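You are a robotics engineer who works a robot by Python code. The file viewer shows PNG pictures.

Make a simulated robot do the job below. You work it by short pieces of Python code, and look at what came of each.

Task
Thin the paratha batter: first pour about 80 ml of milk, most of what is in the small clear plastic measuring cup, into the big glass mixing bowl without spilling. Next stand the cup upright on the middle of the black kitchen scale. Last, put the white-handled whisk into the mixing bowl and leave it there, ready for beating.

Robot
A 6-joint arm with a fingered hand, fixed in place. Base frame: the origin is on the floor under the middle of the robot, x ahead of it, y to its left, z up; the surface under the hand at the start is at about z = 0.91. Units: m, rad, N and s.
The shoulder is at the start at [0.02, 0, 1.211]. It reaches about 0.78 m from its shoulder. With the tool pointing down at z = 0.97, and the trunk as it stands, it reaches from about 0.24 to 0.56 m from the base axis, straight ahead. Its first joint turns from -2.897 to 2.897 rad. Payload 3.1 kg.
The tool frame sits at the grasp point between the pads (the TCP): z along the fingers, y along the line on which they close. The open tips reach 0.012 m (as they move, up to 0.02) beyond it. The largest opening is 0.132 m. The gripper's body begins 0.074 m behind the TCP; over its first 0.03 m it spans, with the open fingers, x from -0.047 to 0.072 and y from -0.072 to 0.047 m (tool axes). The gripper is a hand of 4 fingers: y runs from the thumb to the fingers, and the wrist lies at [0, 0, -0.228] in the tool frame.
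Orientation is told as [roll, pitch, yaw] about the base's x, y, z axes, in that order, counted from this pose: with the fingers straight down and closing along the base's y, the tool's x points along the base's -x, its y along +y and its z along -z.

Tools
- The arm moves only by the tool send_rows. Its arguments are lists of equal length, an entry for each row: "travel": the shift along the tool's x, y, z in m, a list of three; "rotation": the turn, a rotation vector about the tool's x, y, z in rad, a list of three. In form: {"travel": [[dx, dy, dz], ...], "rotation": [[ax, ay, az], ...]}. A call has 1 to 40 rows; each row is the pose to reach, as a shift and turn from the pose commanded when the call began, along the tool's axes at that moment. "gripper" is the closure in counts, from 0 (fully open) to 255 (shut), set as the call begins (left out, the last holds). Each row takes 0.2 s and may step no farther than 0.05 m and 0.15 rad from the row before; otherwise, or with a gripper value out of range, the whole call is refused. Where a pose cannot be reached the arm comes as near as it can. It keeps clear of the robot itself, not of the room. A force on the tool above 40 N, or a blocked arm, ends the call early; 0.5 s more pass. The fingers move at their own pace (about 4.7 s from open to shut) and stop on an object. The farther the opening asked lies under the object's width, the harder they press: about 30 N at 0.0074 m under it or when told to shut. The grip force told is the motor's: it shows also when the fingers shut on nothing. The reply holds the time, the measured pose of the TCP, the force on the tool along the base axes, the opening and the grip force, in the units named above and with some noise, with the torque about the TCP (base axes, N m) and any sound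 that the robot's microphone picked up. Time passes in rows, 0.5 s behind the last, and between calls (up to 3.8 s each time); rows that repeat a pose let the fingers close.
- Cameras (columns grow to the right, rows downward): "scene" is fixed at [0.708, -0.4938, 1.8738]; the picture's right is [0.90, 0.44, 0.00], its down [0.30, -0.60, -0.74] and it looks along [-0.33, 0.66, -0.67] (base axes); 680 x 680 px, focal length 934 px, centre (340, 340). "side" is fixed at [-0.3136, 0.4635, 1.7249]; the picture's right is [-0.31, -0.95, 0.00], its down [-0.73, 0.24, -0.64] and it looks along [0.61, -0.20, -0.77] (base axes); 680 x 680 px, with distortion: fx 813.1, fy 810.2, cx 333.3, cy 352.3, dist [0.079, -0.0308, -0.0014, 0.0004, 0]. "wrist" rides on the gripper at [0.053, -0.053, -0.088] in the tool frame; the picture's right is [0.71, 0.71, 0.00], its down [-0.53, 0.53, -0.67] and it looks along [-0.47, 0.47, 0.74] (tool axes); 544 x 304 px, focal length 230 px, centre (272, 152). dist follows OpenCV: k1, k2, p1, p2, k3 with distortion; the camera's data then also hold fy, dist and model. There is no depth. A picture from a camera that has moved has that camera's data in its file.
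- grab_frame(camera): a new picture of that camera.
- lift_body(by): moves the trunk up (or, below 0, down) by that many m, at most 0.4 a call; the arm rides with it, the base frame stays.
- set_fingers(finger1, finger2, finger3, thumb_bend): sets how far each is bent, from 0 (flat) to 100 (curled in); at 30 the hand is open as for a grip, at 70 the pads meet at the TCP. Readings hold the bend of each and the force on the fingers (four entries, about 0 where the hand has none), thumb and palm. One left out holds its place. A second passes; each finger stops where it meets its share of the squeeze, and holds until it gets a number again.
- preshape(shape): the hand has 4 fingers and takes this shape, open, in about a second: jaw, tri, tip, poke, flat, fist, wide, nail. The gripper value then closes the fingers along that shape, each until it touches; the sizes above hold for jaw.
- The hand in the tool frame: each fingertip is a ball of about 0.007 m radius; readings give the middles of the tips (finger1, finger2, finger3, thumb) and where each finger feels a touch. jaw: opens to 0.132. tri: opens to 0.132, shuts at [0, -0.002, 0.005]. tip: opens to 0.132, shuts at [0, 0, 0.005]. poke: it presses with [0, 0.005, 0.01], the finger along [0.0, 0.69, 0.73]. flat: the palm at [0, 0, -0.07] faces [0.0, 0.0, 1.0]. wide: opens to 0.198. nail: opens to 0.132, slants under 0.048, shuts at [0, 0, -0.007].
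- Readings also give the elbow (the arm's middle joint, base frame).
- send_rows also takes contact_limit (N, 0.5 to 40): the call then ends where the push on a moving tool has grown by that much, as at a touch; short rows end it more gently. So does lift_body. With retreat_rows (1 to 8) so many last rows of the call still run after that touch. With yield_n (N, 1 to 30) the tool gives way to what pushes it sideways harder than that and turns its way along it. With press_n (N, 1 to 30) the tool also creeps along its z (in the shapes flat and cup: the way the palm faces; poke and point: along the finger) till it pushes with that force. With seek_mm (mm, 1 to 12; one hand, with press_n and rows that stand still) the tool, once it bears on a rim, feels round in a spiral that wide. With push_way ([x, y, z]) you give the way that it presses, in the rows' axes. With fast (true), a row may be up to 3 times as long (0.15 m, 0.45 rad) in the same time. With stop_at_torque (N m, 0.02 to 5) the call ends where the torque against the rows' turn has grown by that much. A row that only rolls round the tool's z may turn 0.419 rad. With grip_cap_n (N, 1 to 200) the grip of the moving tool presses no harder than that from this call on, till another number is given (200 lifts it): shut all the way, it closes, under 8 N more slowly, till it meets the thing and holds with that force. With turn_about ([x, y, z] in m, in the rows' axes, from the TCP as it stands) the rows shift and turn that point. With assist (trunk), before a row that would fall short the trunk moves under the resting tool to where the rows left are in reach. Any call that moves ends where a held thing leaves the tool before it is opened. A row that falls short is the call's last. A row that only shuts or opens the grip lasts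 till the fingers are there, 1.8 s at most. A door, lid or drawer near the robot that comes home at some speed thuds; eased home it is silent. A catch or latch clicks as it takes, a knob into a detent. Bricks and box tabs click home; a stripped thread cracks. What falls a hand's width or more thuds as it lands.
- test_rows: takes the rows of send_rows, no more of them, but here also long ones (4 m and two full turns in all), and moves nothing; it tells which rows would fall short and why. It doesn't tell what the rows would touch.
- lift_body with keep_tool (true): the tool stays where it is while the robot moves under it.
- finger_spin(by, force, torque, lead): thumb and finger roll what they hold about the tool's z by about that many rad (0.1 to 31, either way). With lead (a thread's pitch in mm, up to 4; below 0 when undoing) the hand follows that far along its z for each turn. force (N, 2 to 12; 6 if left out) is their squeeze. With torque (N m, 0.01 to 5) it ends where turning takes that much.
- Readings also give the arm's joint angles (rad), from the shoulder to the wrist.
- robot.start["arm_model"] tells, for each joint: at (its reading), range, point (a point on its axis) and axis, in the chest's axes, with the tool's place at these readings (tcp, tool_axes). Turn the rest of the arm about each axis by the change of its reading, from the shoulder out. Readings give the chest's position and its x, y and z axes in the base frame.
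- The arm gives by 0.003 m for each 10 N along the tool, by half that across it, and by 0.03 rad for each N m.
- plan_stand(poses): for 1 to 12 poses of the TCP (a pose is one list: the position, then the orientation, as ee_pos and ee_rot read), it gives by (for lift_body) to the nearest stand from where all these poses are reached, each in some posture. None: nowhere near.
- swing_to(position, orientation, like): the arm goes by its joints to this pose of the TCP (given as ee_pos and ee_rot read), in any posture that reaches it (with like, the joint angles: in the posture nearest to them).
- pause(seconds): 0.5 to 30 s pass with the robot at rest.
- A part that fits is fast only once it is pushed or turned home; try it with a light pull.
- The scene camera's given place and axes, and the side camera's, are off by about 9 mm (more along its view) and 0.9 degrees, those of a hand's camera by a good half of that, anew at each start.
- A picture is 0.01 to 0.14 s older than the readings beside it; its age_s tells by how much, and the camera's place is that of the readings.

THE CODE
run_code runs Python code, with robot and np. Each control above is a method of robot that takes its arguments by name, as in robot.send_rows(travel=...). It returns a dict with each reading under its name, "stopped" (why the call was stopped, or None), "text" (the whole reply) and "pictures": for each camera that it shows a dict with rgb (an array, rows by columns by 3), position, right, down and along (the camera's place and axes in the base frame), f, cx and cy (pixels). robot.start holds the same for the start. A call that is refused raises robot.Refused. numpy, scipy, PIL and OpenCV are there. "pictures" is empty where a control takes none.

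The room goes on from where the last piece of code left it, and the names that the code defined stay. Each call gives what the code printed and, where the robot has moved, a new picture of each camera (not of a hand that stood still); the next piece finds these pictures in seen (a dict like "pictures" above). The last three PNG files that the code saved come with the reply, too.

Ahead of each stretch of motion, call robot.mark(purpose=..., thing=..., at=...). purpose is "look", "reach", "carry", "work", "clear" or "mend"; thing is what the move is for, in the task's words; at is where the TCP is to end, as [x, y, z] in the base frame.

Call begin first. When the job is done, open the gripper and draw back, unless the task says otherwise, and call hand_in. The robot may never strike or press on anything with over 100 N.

Request:
begin()

```text
The code runs in /workdir/runs/start0.
time: 0.0
ee_pos: [0.2796, 0.2837, 1.2738]
ee_rot: [-0.001, 0.0, 0.001]
force: [-0.6, -0.7, 0.9]
ft_torque: [0.05, -0.01, -0.01]
opening: 0.1319
gripper_force: 0.0
shape: jaw
bend: [30.0, 30.0, 30.0, 30.0]
finger forces: [0.0, 0.0, 0.0, 0.1, 0.0, 0.1]
fingertips: [[0.0726, -0.0003, 0.0053], [0.0001, 0.0724, 0.0048], [-0.0719, -0.0001, 0.0046], [0.0, -0.073, 0.0053]]
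joint angles: [-0.829, 0.3, 0.0, 1.248, 0.0, 1.592, -0.742]
elbow: [0.0984, 0.0837, 1.4662]
trunk travel left (down, up): [-0.335, 0.05]
chest position: [0.0012, 0.0014, 1.2106]
chest axes: [[1.0, 0.0, -0.0007], [0.0, 1.0, -0.0014], [0.0007, 0.0014, 1.0]]
at 0 s; pictures: scene, wrist, side
```

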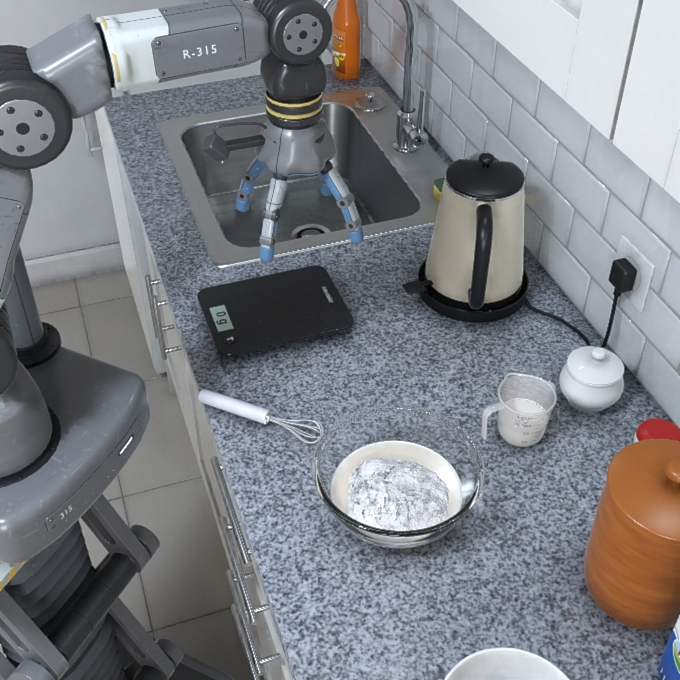

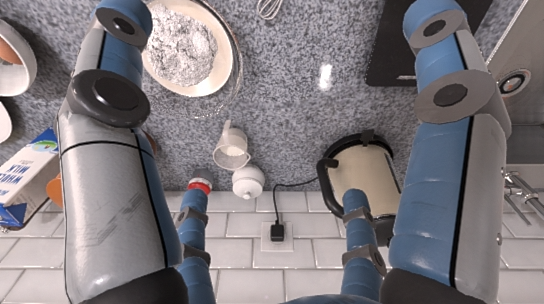

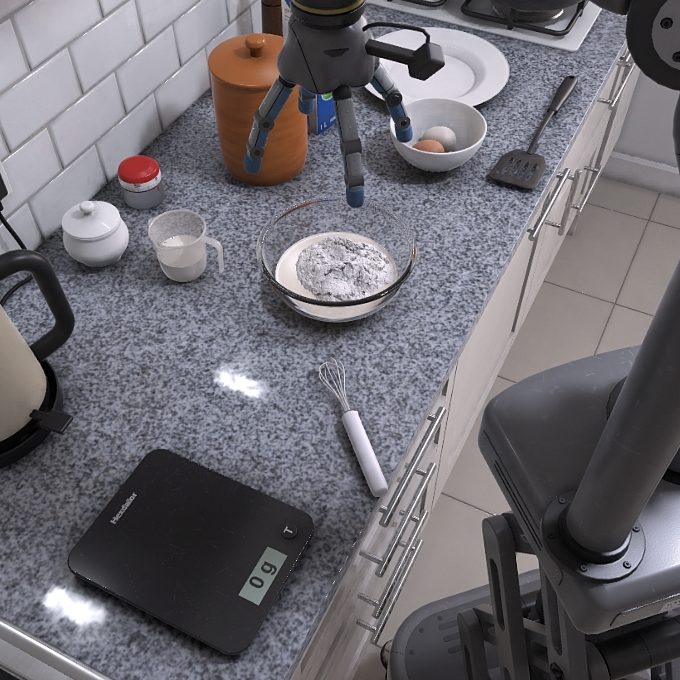

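```python
import numpy as np, cv2
from PIL import Image
S=robot.start
print(S.keys())
for k,v in S['pictures'].items():
    print(k,{a:(b if a!='rgb' else b.shape) for a,b in v.items()})
print(S['arm_model'])
def crop(pic,x0,y0,x1,y1,s,name):
    im=Image.fromarray(pic['rgb'] if isinstance(pic,dict) else pic).crop((x0,y0,x1,y1)).resize((int((x1-x0)*s),int((y1-y0)*s)),Image.BICUBIC)
    im.save(name)
P0=S['pictures']
crop(P0['scene'],460,350,580,470,8,'a.png')
crop(P0['side'],130,185,250,305,8,'b.png')
crop(P0['wrist'],190,100,290,200,8,'c.png')
```

```text
dict_keys(['stopped', 'text', 'time', 'ee_pos', 'ee_rot', 'force', 'ft_torque', 'opening', 'gripper_force', 'shape', 'bend', 'finger forces', 'fingertips', 'joint angles', 'elbow', 'trunk travel left (down, up)', 'chest position', 'chest axes', 'pictures', 'arm_model'])
scene {'position': array([ 0.708 , -0.4938,  1.8738]), 'right': array([0.8971, 0.4419, 0.    ]), 'down': array([ 0.2967, -0.6023, -0.7411]), 'along': array([-0.3275,  0.6648, -0.6714]), 'f': 934.1, 'cx': 340.0, 'cy': 340.0, 'age_s': 0.077, 'rgb': (680, 680, 3)}
wrist {'position': array([0.2267, 0.2311, 1.3616]), 'right': array([-0.7076,  0.7066, -0.0019]), 'down': array([0.5249, 0.5273, 0.6682]), 'along': array([ 0.4732,  0.4718, -0.744 ]), 'f': 229.6, 'cx': 272.0, 'cy': 152.0, 'age_s': 0.034, 'rgb': (304, 544, 3)}
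side {'position': array([-0.3136,  0.4635,  1.7249]), 'right': array([-0.3125, -0.9499,  0.    ]), 'down': array([-0.7291,  0.2398, -0.641 ]), 'along': array([ 0.6089, -0.2003, -0.7675]), 'f': 813.1, 'cx': 333.3, 'cy': 352.3, 'fy': 810.2, 'dist': array([ 0.079 , -0.0308, -0.0014,  0.0004,  0.    ]), 'model': 'radial', 'age_s': 0.069, 'rgb': (680, 680, 3)}
{'at': [-0.82851, 0.30037, 0.0, 1.24843, 0.0, 1.59226, -0.74159], 'range': [[-2.86234, 2.86234], [-1.46608, 2.05949], [0.0, 0.0], [0.03491, 2.56563], [-2.86234, 2.86234], [-2.00713, 2.00713], [-3.00197, 3.00197]], 'point': [[0.0192, -0.0015, -0.1504], [0.0191, -0.0017, 0.0007], [0.0356, 0.0161, 0.0795], [0.0956, 0.0815, 0.2533], [0.1535, 0.1446, 0.289], [0.2777, 0.28, 0.2933], [0.2778, 0.2801, 0.2233]], 'axis': [[0.0007, 0.0014, -1.0], [-0.7369, 0.676, 0.0004], [0.0, 0.0, 0.0], [-0.7369, 0.676, 0.0004], [0.6758, 0.7367, 0.0236], [-0.7369, 0.676, 0.0004], [0.0011, 0.0018, -1.0]], 'slides': [False, False, False, False, False, False, False], 'tcp': [0.278, 0.2804, 0.0654], 'tool_axes': [[-1.0, 0.0008, -0.0011], [0.0008, 1.0, 0.0018], [0.0011, 0.0018, -1.0]]}
at 0 s; pictures: a.png, b.png, c.png
```

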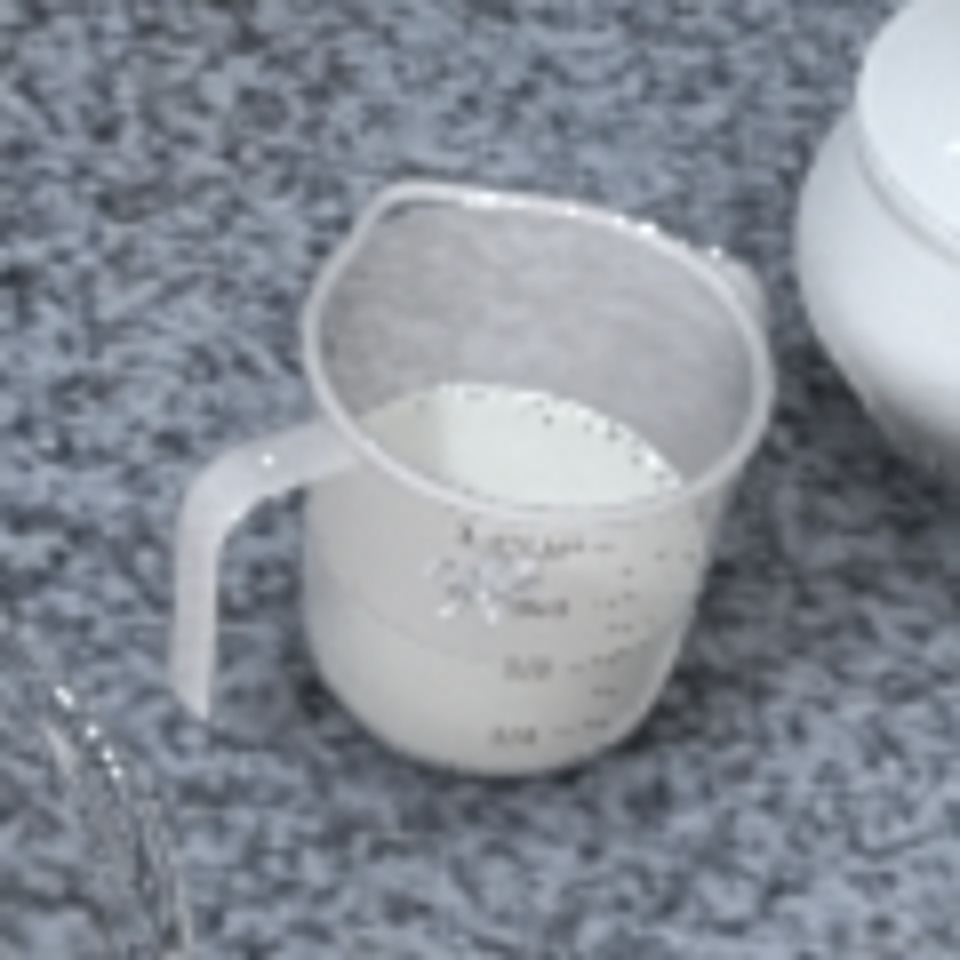

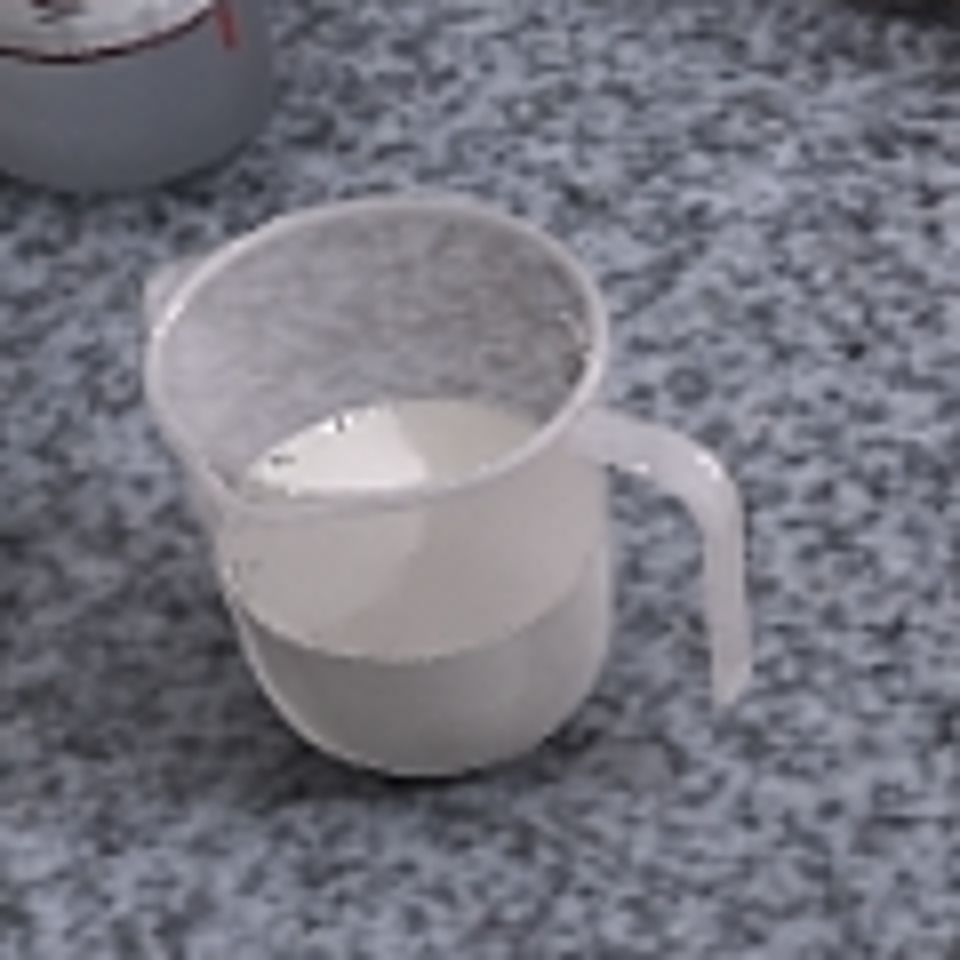

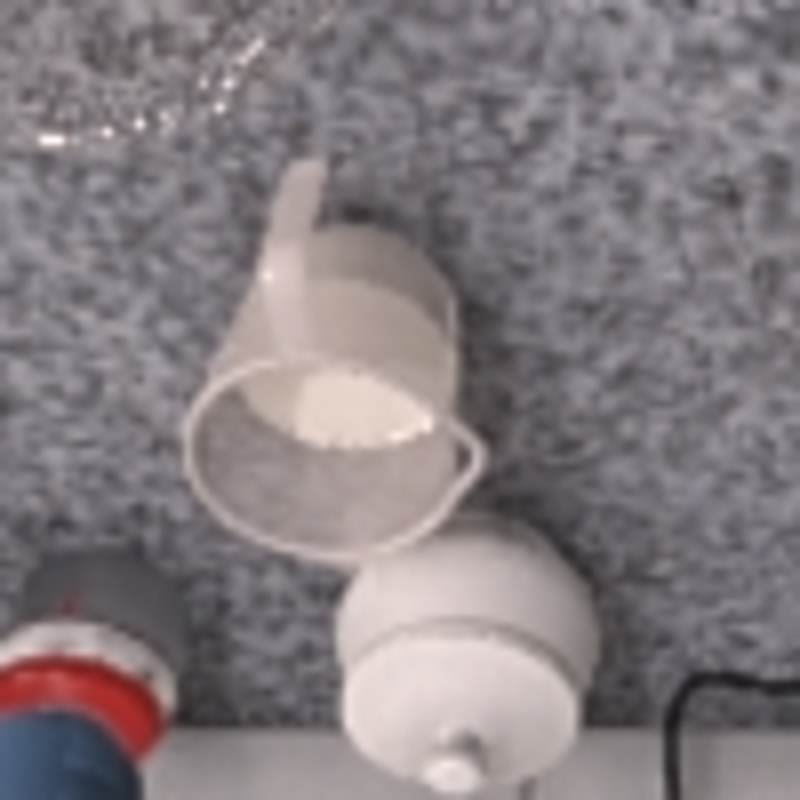

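```python
from scipy.spatial.transform import Rotation as Rot
from scipy.optimize import least_squares
def camR(c): return np.array([c['right'],c['down'],c['along']])
def proj(c,X):
    X=np.atleast_2d(np.array(X,float))
    p=(X-c['position'])@camR(c).T
    x=p[:,0]/p[:,2]; y=p[:,1]/p[:,2]
    if 'dist' in c:
        k1,k2,p1,p2,k3=c['dist']; r2=x*x+y*y
        rad=1+k1*r2+k2*r2**2+k3*r2**3
        x,y=x*rad+2*p1*x*y+p2*(r2+2*x*x), y*rad+p1*(r2+2*y*y)+2*p2*x*y
    return np.stack([c['f']*x+c['cx'],c.get('fy',c['f'])*y+c['cy']],1)
def ray(c,uv):
    u,v=uv
    x=(u-c['cx'])/c['f']; y=(v-c['cy'])/c.get('fy',c['f'])
    if 'dist' in c:
        x,y=cv2.undistortPoints(np.array([[[x,y]]],float),np.eye(3),np.array(c['dist'],float))[0,0]
    d=camR(c).T@np.array([x,y,1.]); return d/np.linalg.norm(d)
def onz(c,uv,z):
    d=ray(c,uv); return c['position']+d*(z-c['position'][2])/d[2]
def tri(obs):
    A=np.zeros((3,3));b=np.zeros(3)
    for c,uv in obs:
        d=ray(c,uv);M=np.eye(3)-np.outer(d,d);A+=M;b+=M@c['position']
    X=np.linalg.solve(A,b)
    return X,[np.round(proj(c,X)[0]-np.array(uv),1) for c,uv in obs]
def top(c,z,x0=-0.2,x1=0.9,y0=-0.3,y1=0.9,res=0.001):
    xs=np.arange(x0,x1,res); ys=np.arange(y1,y0,-res)
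    XX,YY=np.meshgrid(xs,ys)
    uv=proj(c,np.stack([XX.ravel(),YY.ravel(),np.full(XX.size,z)],1)).reshape(XX.shape+(2,)).astype(np.float32)
    return cv2.remap(c['rgb'],uv[...,0]-0.5,uv[...,1]-0.5,cv2.INTER_CUBIC)
Image.fromarray(top(P0['scene'],0.91)).save('a.png')
Image.fromarray(top(P0['side'],0.91)).save('b.png')
Image.fromarray(top(P0['wrist'],0.91)).save('c.png')
R0=np.diag([-1.,1,-1])
def Rof(rpy): return Rot.from_euler('xyz',rpy).as_matrix()@R0
def rpyof(R): return Rot.from_matrix(R@R0.T).as_euler('xyz')
tips=np.array(S['ee_pos'])+np.array(S['fingertips'])@Rof(S['ee_rot']).T
print(tips)
for k in P0: print(k,proj(P0[k],tips))
```

```text
[[0.20700034 0.2833221  1.2685003 ]
 [0.2794276  0.35609503 1.2689276 ]
 [0.35150007 0.2836673  1.2692001 ]
 [0.27967301 0.21069477 1.268573  ]]
scene [[248.88773014 195.54260984]
 [332.51724033 179.66770168]
 [361.33804649 226.80454254]
 [272.87573002 245.32858266]]
wrist [[410.48448405  29.8124424 ]
 [348.87923011 199.5549499 ]
 [195.2838243  199.37077457]
 [131.70605696  29.63563475]]
side [[343.1263302  201.77628455]
 [240.35932481 167.79062183]
 [294.96763957 108.5750408 ]
 [392.10867669 137.49238205]]
at 0 s; pictures: a.png, b.png, c.png
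```

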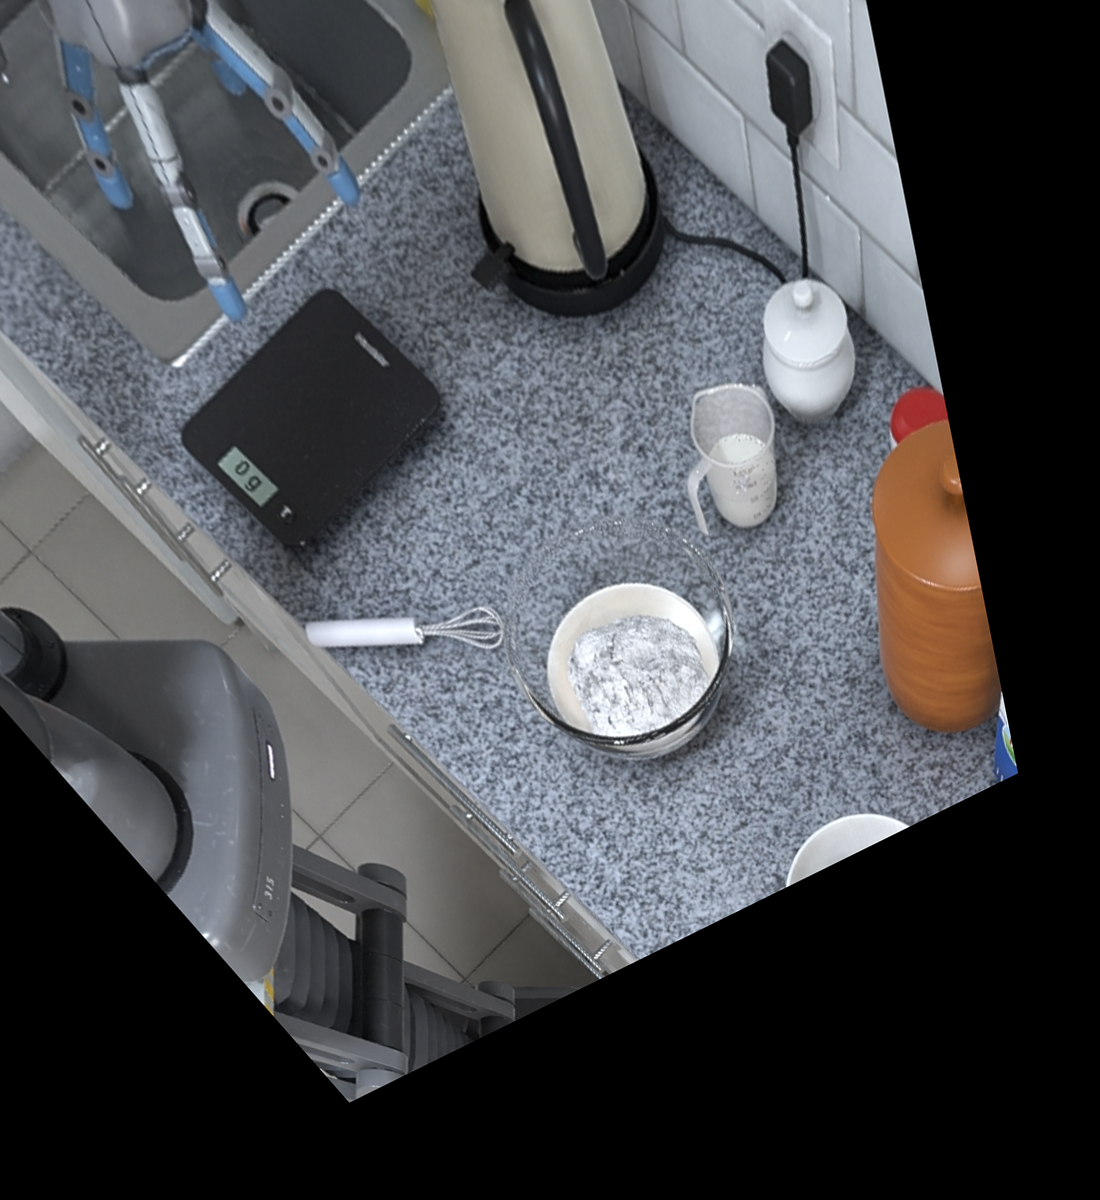

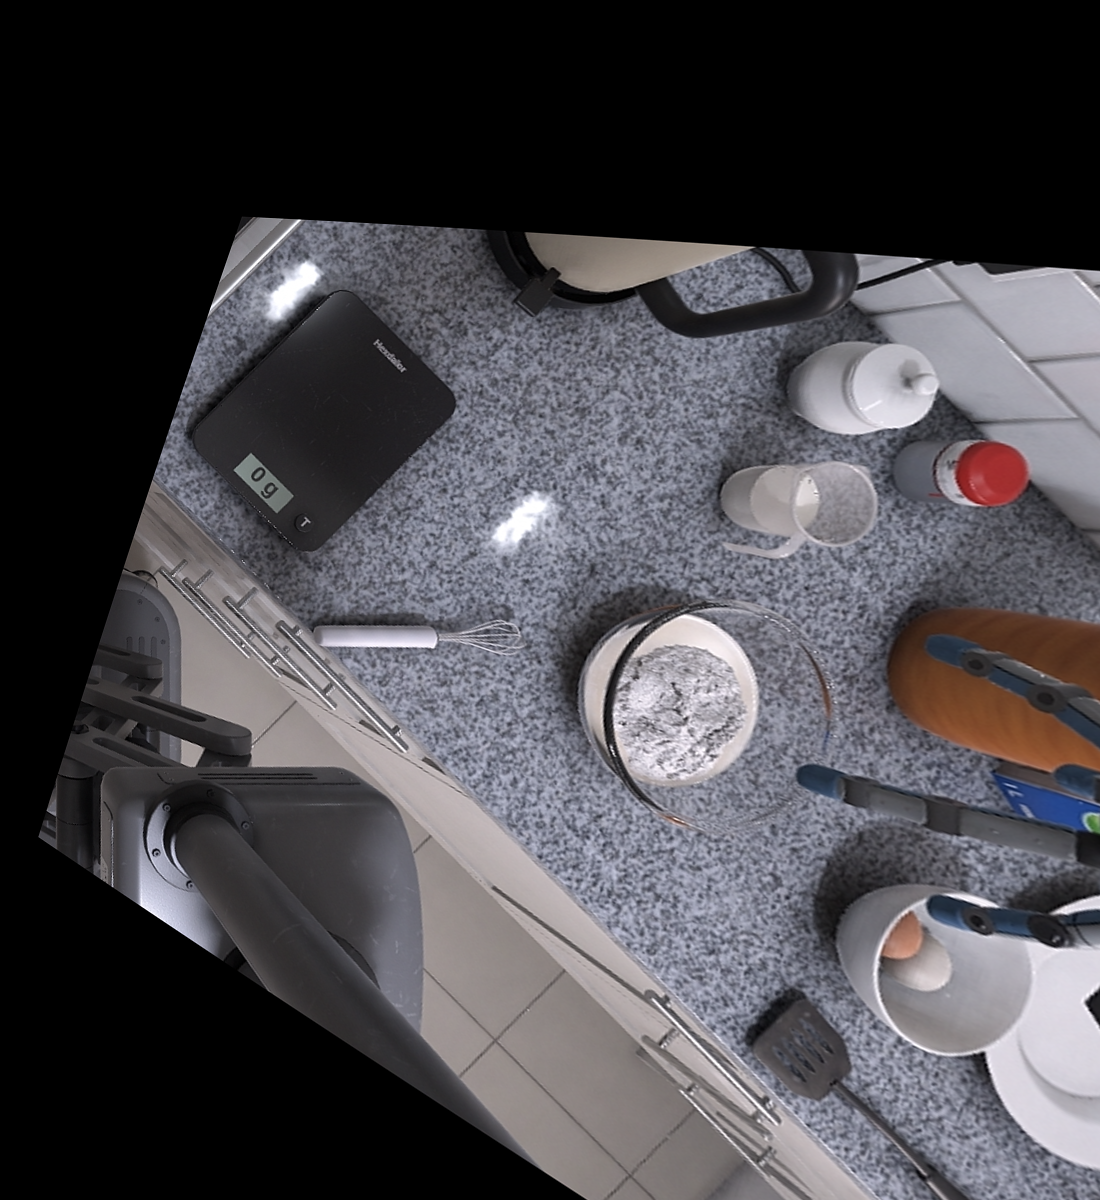

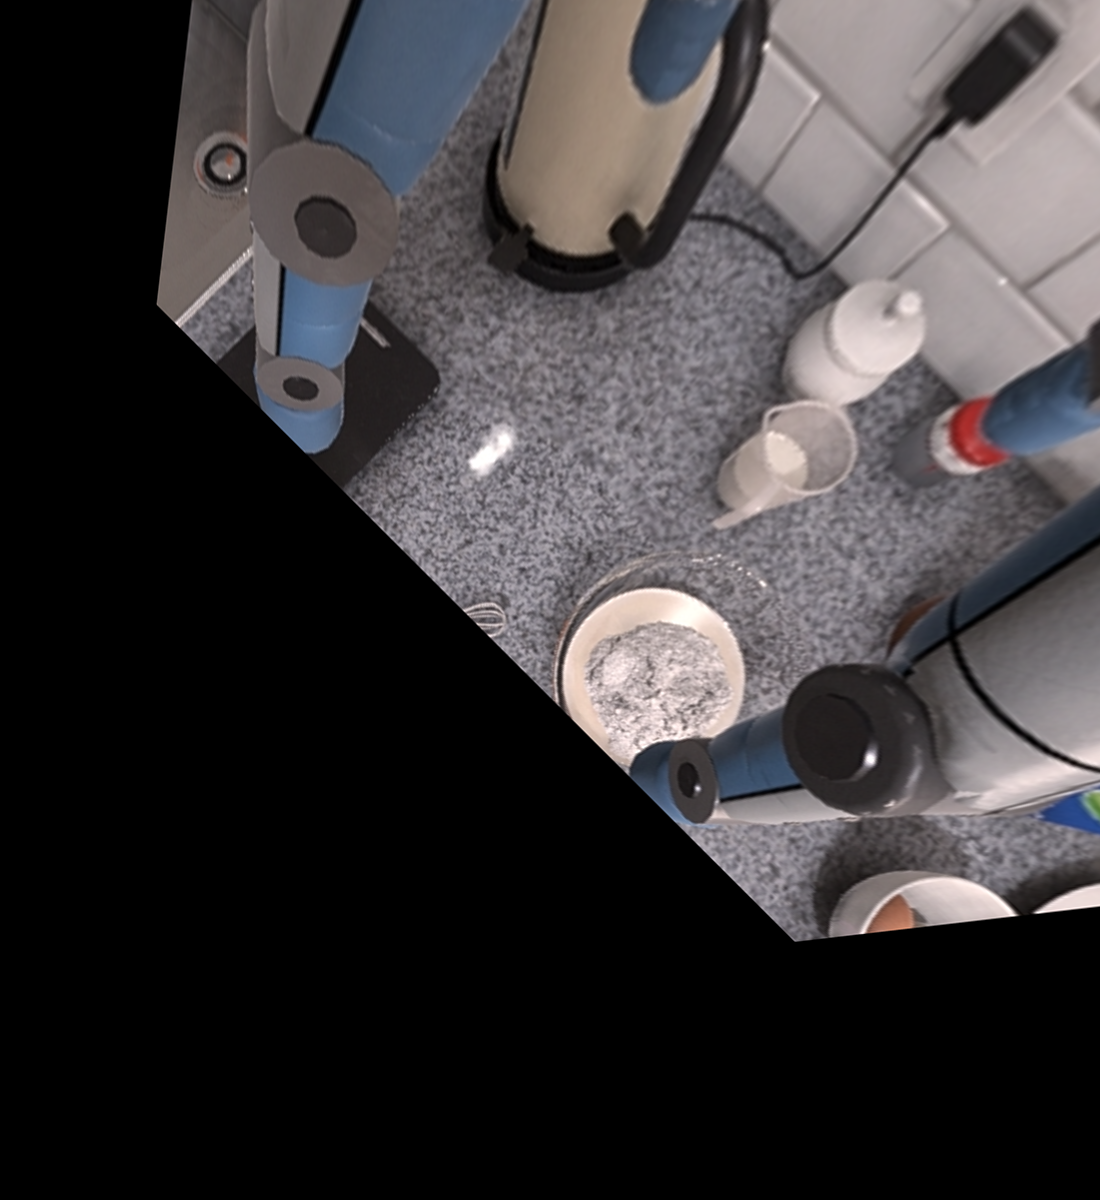

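```python
def grab(cam,n=1):
    acc=None
    for i in range(n):
        r=robot.grab_frame(camera=cam); p=r['pictures'][cam]
        acc=p['rgb'].astype(float) if acc is None else acc+p['rgb']
    p=dict(p); p['rgb']=np.clip(acc/n+0.5,0,255).astype(np.uint8); return p
A0={k:grab(k,5) for k in ['scene','side','wrist']}
r=robot.grab_frame(camera='wrist'); print(r['text'])
crop(A0['scene'],220,140,380,280,6,'a.png')
crop(A0['side'],230,80,430,220,5,'b.png')
crop(A0['wrist'],0,0,544,304,2,'c.png')
```

```text
taken
at 0 s; pictures: a.png, b.png, c.png
```

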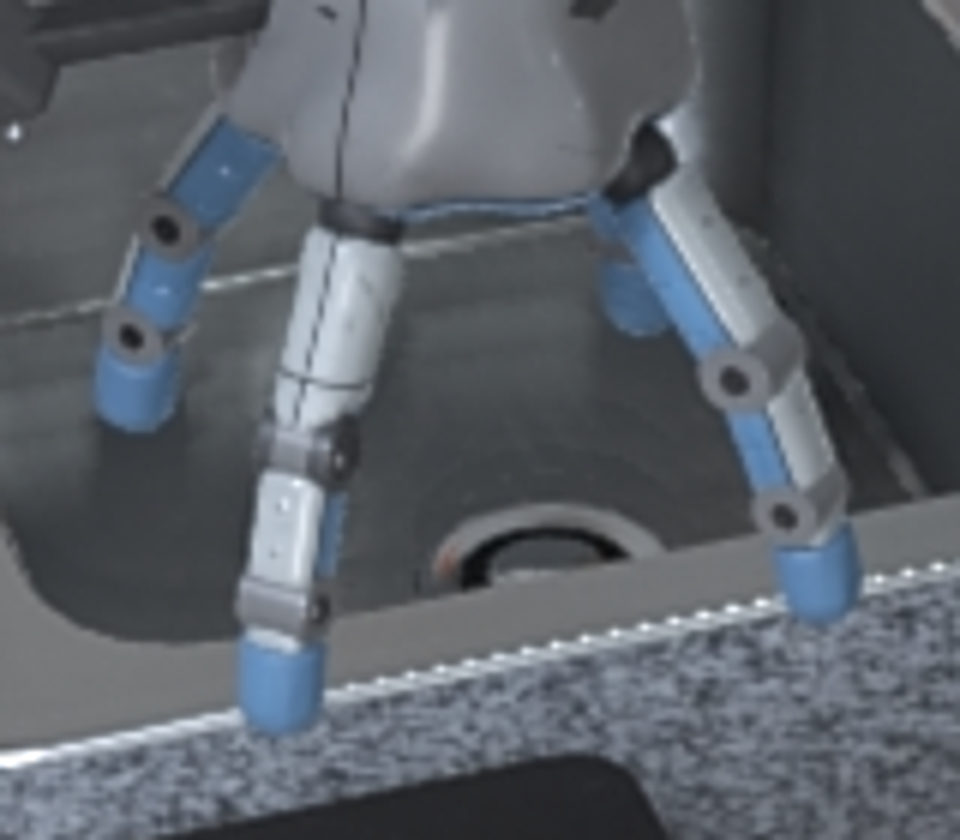

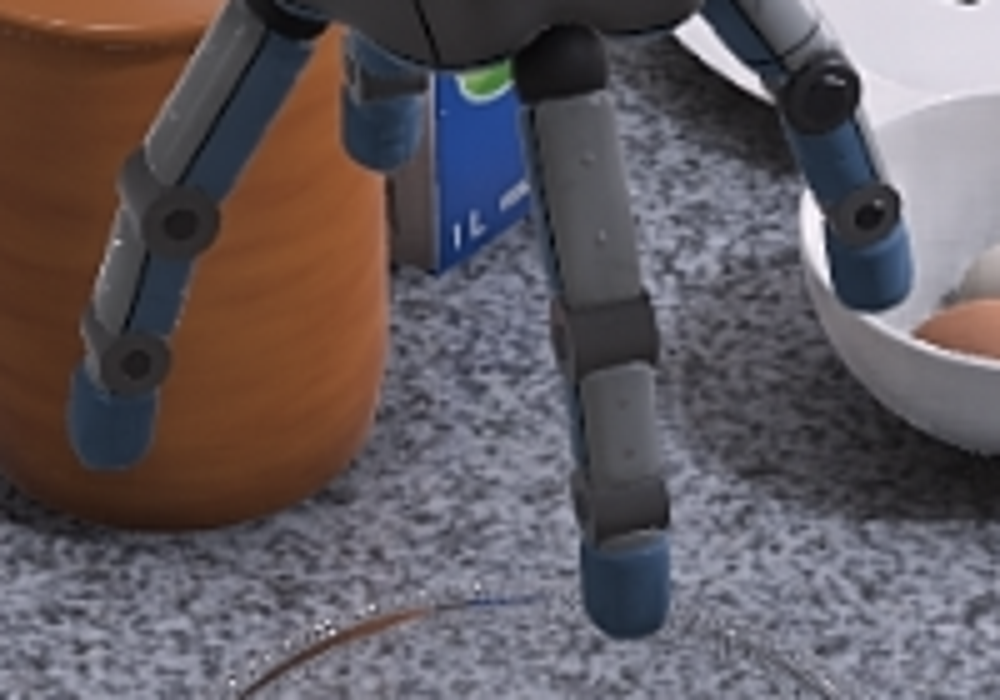

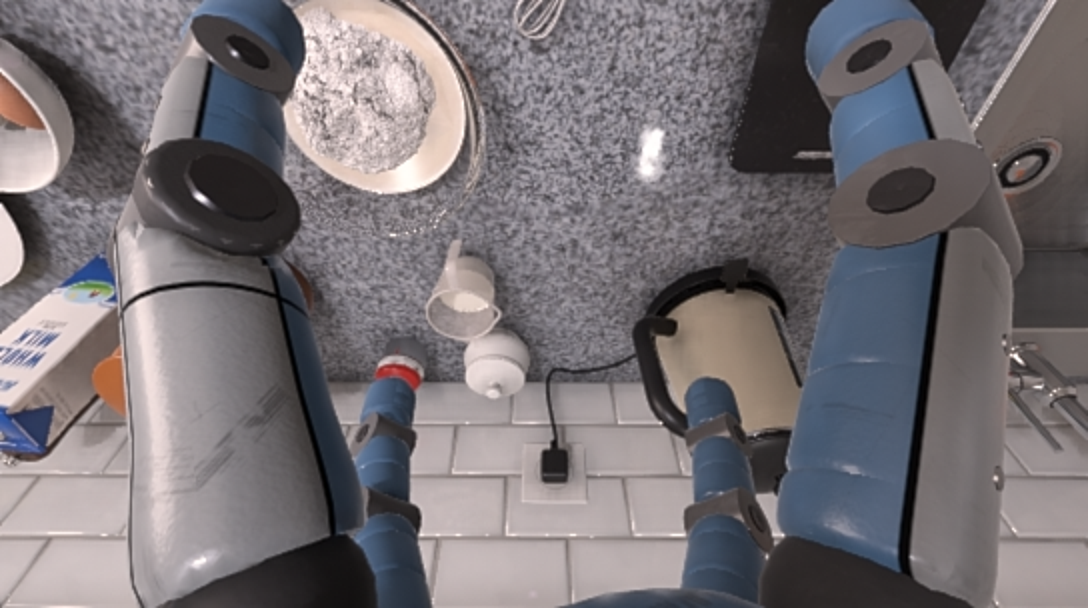

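```python
def gray(im):
    g=cv2.cvtColor(im,cv2.COLOR_RGB2GRAY).astype(np.float32); return g
def matches(ca,cb,z,pts,half=22,srch=35,blur=1.2,thr=0.5):
    Ta=cv2.GaussianBlur(gray(top(ca,z)),(0,0),blur);Tb=cv2.GaussianBlur(gray(top(cb,z)),(0,0),blur)
    Ta-=cv2.GaussianBlur(Ta,(0,0),6);Tb-=cv2.GaussianBlur(Tb,(0,0),6)
    out=[]
    for x,y in pts:
        i=int(round((0.9-y)*1000));j=int(round((x+0.2)*1000))
        if min(i,j)<half+srch or i>1199-half-srch or j>1099-half-srch: continue
        t=Ta[i-half:i+half+1,j-half:j+half+1]; w=Tb[i-half-srch:i+half+srch+1,j-half-srch:j+half+srch+1]
        if t.std()<2: continue
        m=cv2.matchTemplate(w,t,cv2.TM_CCOEFF_NORMED)
        a,b=np.unravel_index(m.argmax(),m.shape)
        if m[a,b]<thr or min(a,b)<1 or max(a,b)>2*srch-1: continue
        da=0.5*(m[a-1,b]-m[a+1,b])/(m[a-1,b]-2*m[a,b]+m[a+1,b]); db=0.5*(m[a,b-1]-m[a,b+1])/(m[a,b-1]-2*m[a,b]+m[a,b+1])
        x=j/1000-0.2;y=0.9-i/1000
        dx=(b+db-srch)/1000;dy=-(a+da-srch)/1000
        out.append((x,y,dx,dy,m[a,b],*proj(ca,[x,y,z])[0],*proj(cb,[x+dx,y+dy,z])[0]))
    return np.array(out)
pts=[(x,y) for x in np.arange(0,0.8,0.03) for y in np.arange(-0.05,0.75,0.03) if 0.44<x+y<1.2]
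M1=matches(A0['scene'],A0['side'],0.91,pts,thr=0.65)
M2=matches(A0['side'],A0['wrist'],0.91,pts,blur=1.6,thr=0.65)
M3=matches(A0['scene'],A0['wrist'],0.91,pts,blur=1.6,thr=0.65)
np.set_printoptions(precision=4,suppress=True,linewidth=150)
for M in (M1,M2,M3): print(len(M)); print(M[::max(1,len(M)//15),:5])
```

```text
192
[[ 0.      0.58    0.0103  0.0337  0.6821]
 [ 0.06    0.46    0.0154 -0.0057  0.9728]
 [ 0.12    0.7     0.0003  0.031   1.    ]
 [ 0.18    0.34   -0.004   0.0093  0.9712]
 [ 0.21    0.52    0.018  -0.0068  0.7352]
 [ 0.24    0.52   -0.0028  0.0119  0.7489]
 [ 0.27    0.43   -0.0031  0.0096  0.9573]
 [ 0.3     0.4    -0.003   0.0088  0.8747]
 [ 0.33    0.43   -0.0028  0.0087  0.961 ]
 [ 0.36    0.49   -0.0024  0.0092  0.9543]
 [ 0.39    0.46   -0.0024  0.0084  0.9487]
 [ 0.42    0.46   -0.0021  0.0079  0.9769]
 [ 0.45    0.43   -0.0021  0.007   0.9814]
 [ 0.48    0.55   -0.0018  0.0082  0.6896]
 [ 0.57    0.31   -0.0021  0.0039  0.901 ]
 [ 0.66    0.22   -0.0023  0.0018  0.9534]]
210
[[ 0.      0.46   -0.0258  0.0279  1.    ]
 [ 0.12    0.34    0.0171 -0.0161  0.772 ]
 [ 0.21    0.37   -0.0045  0.0127  0.7101]
 [ 0.24    0.4    -0.0045  0.0125  0.9574]
 [ 0.27    0.37   -0.0041  0.0123  0.8942]
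 [ 0.3     0.34   -0.0038  0.012   0.773 ]
 [ 0.33    0.55   -0.0032  0.0133  0.9489]
 [ 0.36    0.55   -0.003   0.0133  0.9332]
 [ 0.42    0.07   -0.0311  0.004   0.7372]
 [ 0.45    0.37   -0.0024  0.0121  0.9577]
 [ 0.48    0.4    -0.0021  0.0123  0.9533]
 [ 0.51    0.43   -0.0029  0.0131  0.7661]
 [ 0.57    0.19   -0.0132  0.0284  0.6534]
 [ 0.63    0.34   -0.001   0.0113  0.7976]
 [ 0.69    0.37   -0.0002  0.0118  0.8486]]
184
[[ 0.      0.46   -0.0307  0.0328  1.    ]
 [ 0.06    0.64   -0.0304  0.0105  0.9078]
 [ 0.18    0.4    -0.0087  0.0228  0.7726]
 [ 0.24    0.22    0.0151 -0.0129  1.    ]
 [ 0.24    0.64   -0.0068  0.0276  0.9238]
 [ 0.27    0.52   -0.0068  0.0244  0.9493]
 [ 0.3     0.55   -0.0061  0.0245  0.9515]
 [ 0.33    0.43   -0.0062  0.0215  0.7054]
 [ 0.36    0.25    0.0161 -0.0081  0.7353]
 [ 0.36    0.64    0.0178  0.0162  0.8862]
 [ 0.39    0.55   -0.0048  0.0231  0.9408]
 [ 0.42    0.58   -0.0043  0.0231  0.9144]
 [ 0.45    0.58   -0.0035  0.0226  0.9127]
 [ 0.51    0.22    0.0251 -0.0333  0.6735]
 [ 0.57    0.25   -0.0046  0.0136  0.7389]
 [ 0.66    0.31   -0.0028  0.0143  0.863 ]]
at 0 s; pictures: none, as the robot has not moved
```

```python
def filt(M):
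    H,m=cv2.findHomography(M[:,:2]*1000,(M[:,:2]+M[:,2:4])*1000,cv2.RANSAC,0.7); return M[m.ravel()>0]
F1,F2,F3=filt(M1),filt(M2),filt(M3); print(len(F1),len(F2),len(F3))
def adj(c,p):
    # p: shift in the camera's own axes, rotation vector in own axes
    c=dict(c); R=camR(c); c['position']=np.array(c['position'])+R.T@p[:3]
    R2=Rot.from_rotvec(p[3:6]).as_matrix()@R
    c['right'],c['down'],c['along']=R2; return c
tips0=np.array(S['ee_pos'])+np.array([[0.0727,0,0.005],[0,0.0727,0.005],[-0.0727,0,0.005],[0,-0.0727,0.005]])@Rof(S['ee_rot']).T
tipobs={'scene':[(tips0,np.array([(242.7,205.5),(326,189.8),(356.5,237.2),(266.8,255.3)]))],
        'side':[(tips0,np.array([(355,199.4),(252,166.2),(306.2,106.8),(404.6,134)]))]}
def rays(c,uv):
    x=(uv[:,0]-c['cx'])/c['f']; y=(uv[:,1]-c['cy'])/c.get('fy',c['f'])
    if 'dist' in c:
        q=cv2.undistortPoints(np.stack([x,y],1)[:,None,:],np.eye(3),np.array(c['dist'],float))[:,0]; x,y=q.T
    return np.stack([x,y,np.ones_like(x)],1)@camR(c)
def onzs(c,uv,z):
    d=rays(c,np.array(uv,float)); return c['position']+d*((z-c['position'][2])/d[:,2])[:,None]
def res(p):
    C={'scene':adj(A0['scene'],p[:6]),'side':adj(A0['side'],p[6:12]),'wrist':adj(A0['wrist'],p[12:18])}; z=p[18]
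    r=[]
    for F,a,b in ((F1,'scene','side'),(F2,'side','wrist'),(F3,'scene','wrist')):
        r.append(((onzs(C[a],F[:,5:7],z)-onzs(C[b],F[:,7:9],z))[:,:2]/0.0005).ravel())
    for k in tipobs:
        for X,uv in tipobs[k]: r.append(((proj(C[k],X)-uv)/0.8).ravel())
    r.append(((proj(C['wrist'],tips0[1:3])-np.array([(355.5,201),(195,200.5)]))/3).ravel())
    sg=np.array([.006,.006,.01,.01,.01,.01])
    r+= [p[:6]/sg,p[6:12]/sg,p[12:18]/(sg*0.6),[(z-0.91)/0.004]]
    return np.concatenate(r)
sol=least_squares(res,np.r_[np.zeros(18),0.91],loss='soft_l1'); pc=sol.x
print(pc.reshape(-1)[:18].reshape(3,6),pc[18]); rr=res(pc); print(rr[:-39].std(), rr[-39:])
print(np.sqrt(np.diag(np.linalg.inv(sol.jac.T@sol.jac))))
def cal(p,k): return adj(p,pc[{'scene':slice(0,6),'side':slice(6,12),'wrist':slice(12,18)}[k]])
C={k:cal(A0[k],k) for k in A0}
crop(A0['scene'],460,350,580,470,8,'a.png')
crop(A0['side'],130,185,250,305,8,'b.png')
crop(A0['wrist'],190,100,290,200,8,'c.png')
```

```text
131 123 105
[[ 0.0013 -0.0016  0.0083 -0.01   -0.0044 -0.0046]
 [-0.0073  0.0032  0.0004 -0.0016  0.0052 -0.0011]
 [-0.0027  0.0004  0.0053  0.0037 -0.0019  0.0013]] 0.91218471282014
0.27960883550900806 [-0.2894 -0.1261  0.9556 -0.3439 -0.106  -0.0065 -0.0218  0.1389  0.471  -0.2933  0.3085 -0.3399 -0.0194 -0.2538 -1.0962  1.162  -0.0693 -0.3784
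  0.3082 -0.2983  0.2168 -0.2701  0.8317 -1.0011 -0.4375 -0.4614 -1.2188  0.5322  0.0359 -0.1611  0.5168 -0.1101 -0.7605  0.1041  0.8779  0.6169
 -0.3143  0.2177  0.5462]
[0.0028 0.0009 0.0047 0.0005 0.0024 0.0021 0.002  0.0009 0.0033 0.0004 0.0021 0.0024 0.0006 0.0004 0.0007 0.0007 0.0022 0.0023 0.0016]
at 0 s; pictures: a.png, b.png, c.png
```

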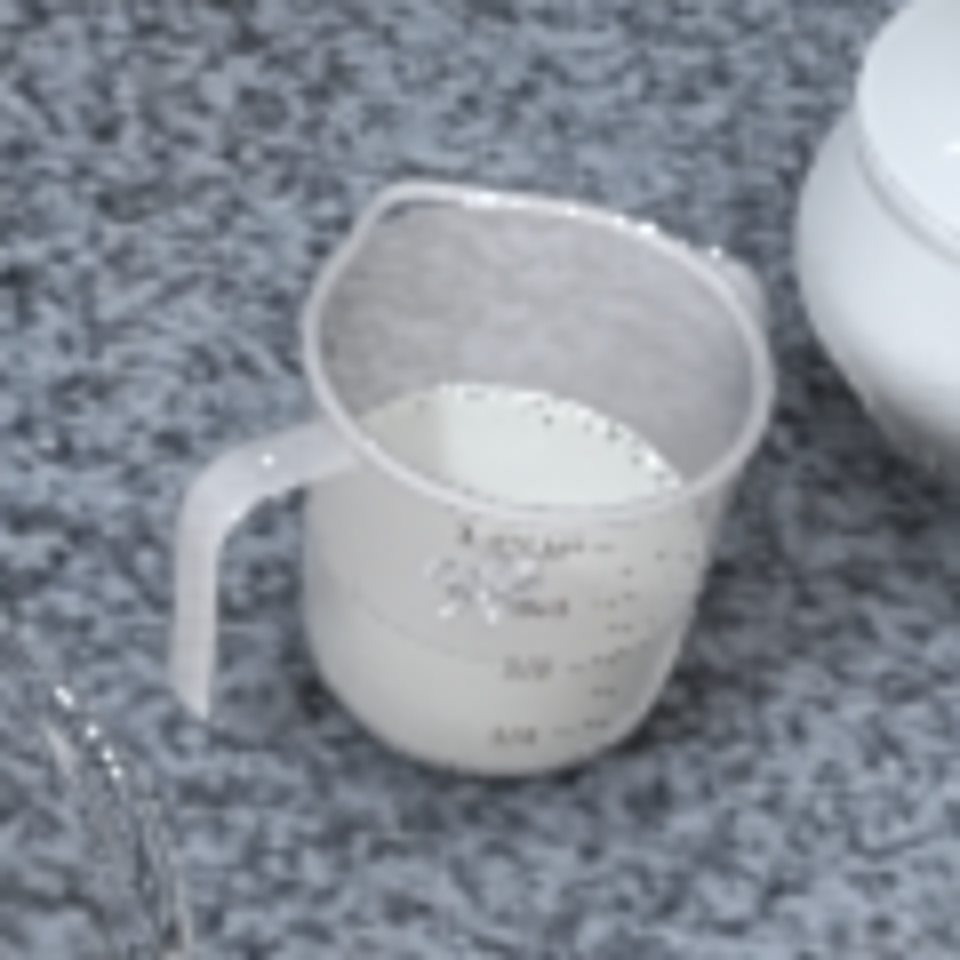

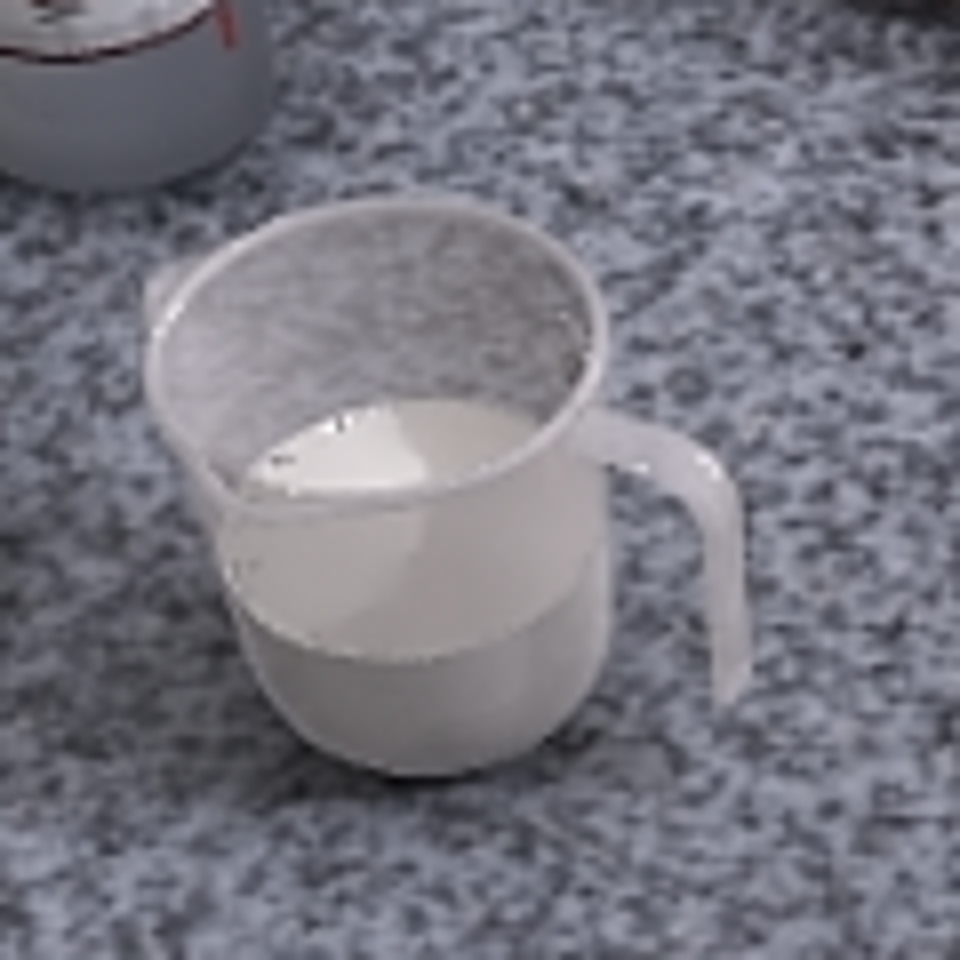

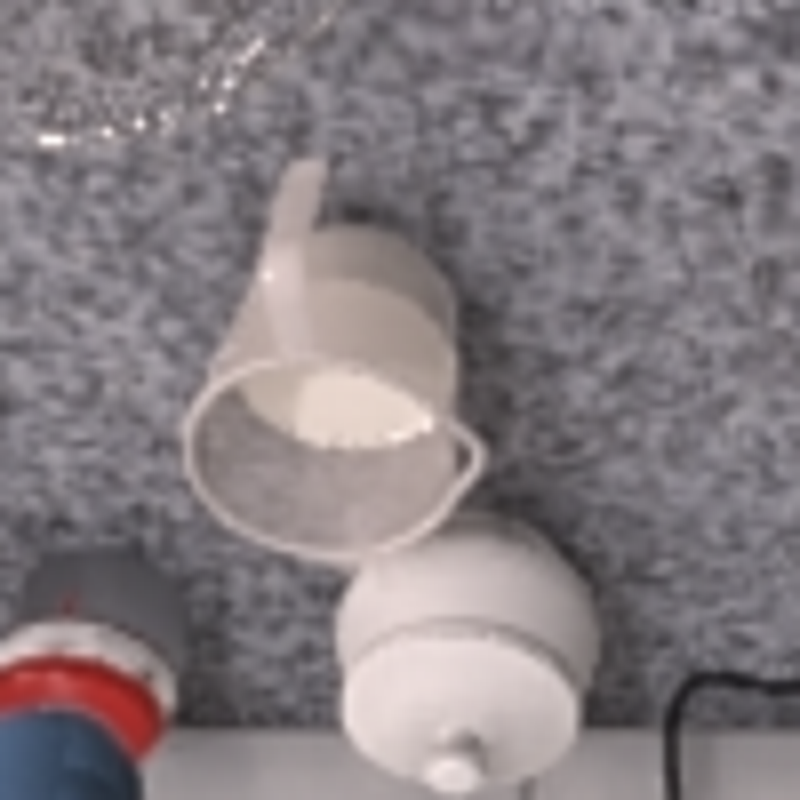

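```python
def un(pts,x0,y0,s): return np.array(pts,float)/s+np.array([x0,y0])
sc=lambda p:un(p,460,350,8); sd=lambda p:un(p,130,185,8); wr=lambda p:un(p,190,100,8)
def fitcircle(obs,x0,z=None):
    def f(p):
        zz=p[2] if z is None else z
        return np.concatenate([np.linalg.norm(onzs(c,uv,zz)[:,:2]-p[:2],axis=1)-p[3] for c,uv in obs])
    s=least_squares(f,x0); return s.x,np.abs(s.fun).max()
rim=fitcircle([(C['scene'],sc([(310,340),(325,400),(380,460),(450,497),(560,515),(660,505),(735,460),(767,385),(745,310),(690,255),(620,222)])),
 (C['side'],sd([(155,360),(180,300),(240,245),(320,212),(410,203),(500,222),(570,275),(600,340),(580,410),(530,460),(460,487)])),
 (C['wrist'],wr([(190,450),(215,385),(290,357),(370,370),(230,520),(300,552),(370,553)]))],[.55,.4,1,.04]);print('rim',rim)
milk=fitcircle([(C['scene'],sc([(380,405),(470,383),(560,395),(640,440),(680,485),(340,590),(400,635),(490,665),(650,640)])),
 (C['side'],sd([(260,460),(330,418),(430,400),(530,415),(240,605),(300,645),(390,660),(480,648),(560,605),(595,550)]))],[.55,.4,.95,.04]);print('milk',milk)
base=fitcircle([(C['scene'],sc([(330,690),(400,752),(500,775),(590,755)])),(C['side'],sd([(280,720),(340,762),(420,777),(510,758),(580,700)])),(C['wrist'],wr([(350,224),(400,236),(440,270)]))],[.55,.4,.92,.04]);print('base',base)
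print('spout',tri([(C['scene'],sc((395,192))),(C['side'],sd((238,508))),(C['wrist'],wr((483,458)))]))
print('handle tip',tri([(C['scene'],sc((192,705))),(C['side'],sd((735,695))),(C['wrist'],wr((308,162)))]))
print('handle knee',tri([(C['scene'],sc((205,495))),(C['side'],sd((720,485)))]))
print('handle root',tri([(C['scene'],sc((340,440))),(C['side'],sd((585,430)))]))
print('tab',tri([(C['scene'],sc((750,272))),(C['side'],sd((155,278)))]))
crop(A0['scene'],295,385,505,565,5,'a.png')
crop(A0['side'],240,175,440,335,5,'b.png')
```

```text
rim (array([0.5446, 0.416 , 0.9885, 0.0377]), np.float64(0.0014208356990710047))
milk (array([0.5446, 0.4157, 0.9484, 0.0333]), np.float64(0.0007994705141715838))
base (array([0.5449, 0.4165, 0.9165, 0.029 ]), np.float64(0.0007419014086814599))
spout (array([0.5117, 0.4446, 0.9893]), [array([ 0.6, -0.8]), array([0.3, 0.5]), array([-0.2, -0.2])])
handle tip (array([0.5067, 0.37  , 0.9296]), [array([-0.2,  0.1]), array([-0.1, -0.1]), array([0. , 0.1])])
handle knee (array([0.5038, 0.3679, 0.9809]), [array([-0.4,  0.3]), array([-0.5, -0.3])])
handle root (array([0.5204, 0.3867, 0.9841]), [array([-0.4,  0.3]), array([-0.4, -0.3])])
tab (array([0.5716, 0.4479, 0.9912]), [array([-0.1,  0.1]), array([-0.1, -0.1])])
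at 0 s; pictures: a.png, b.png
```

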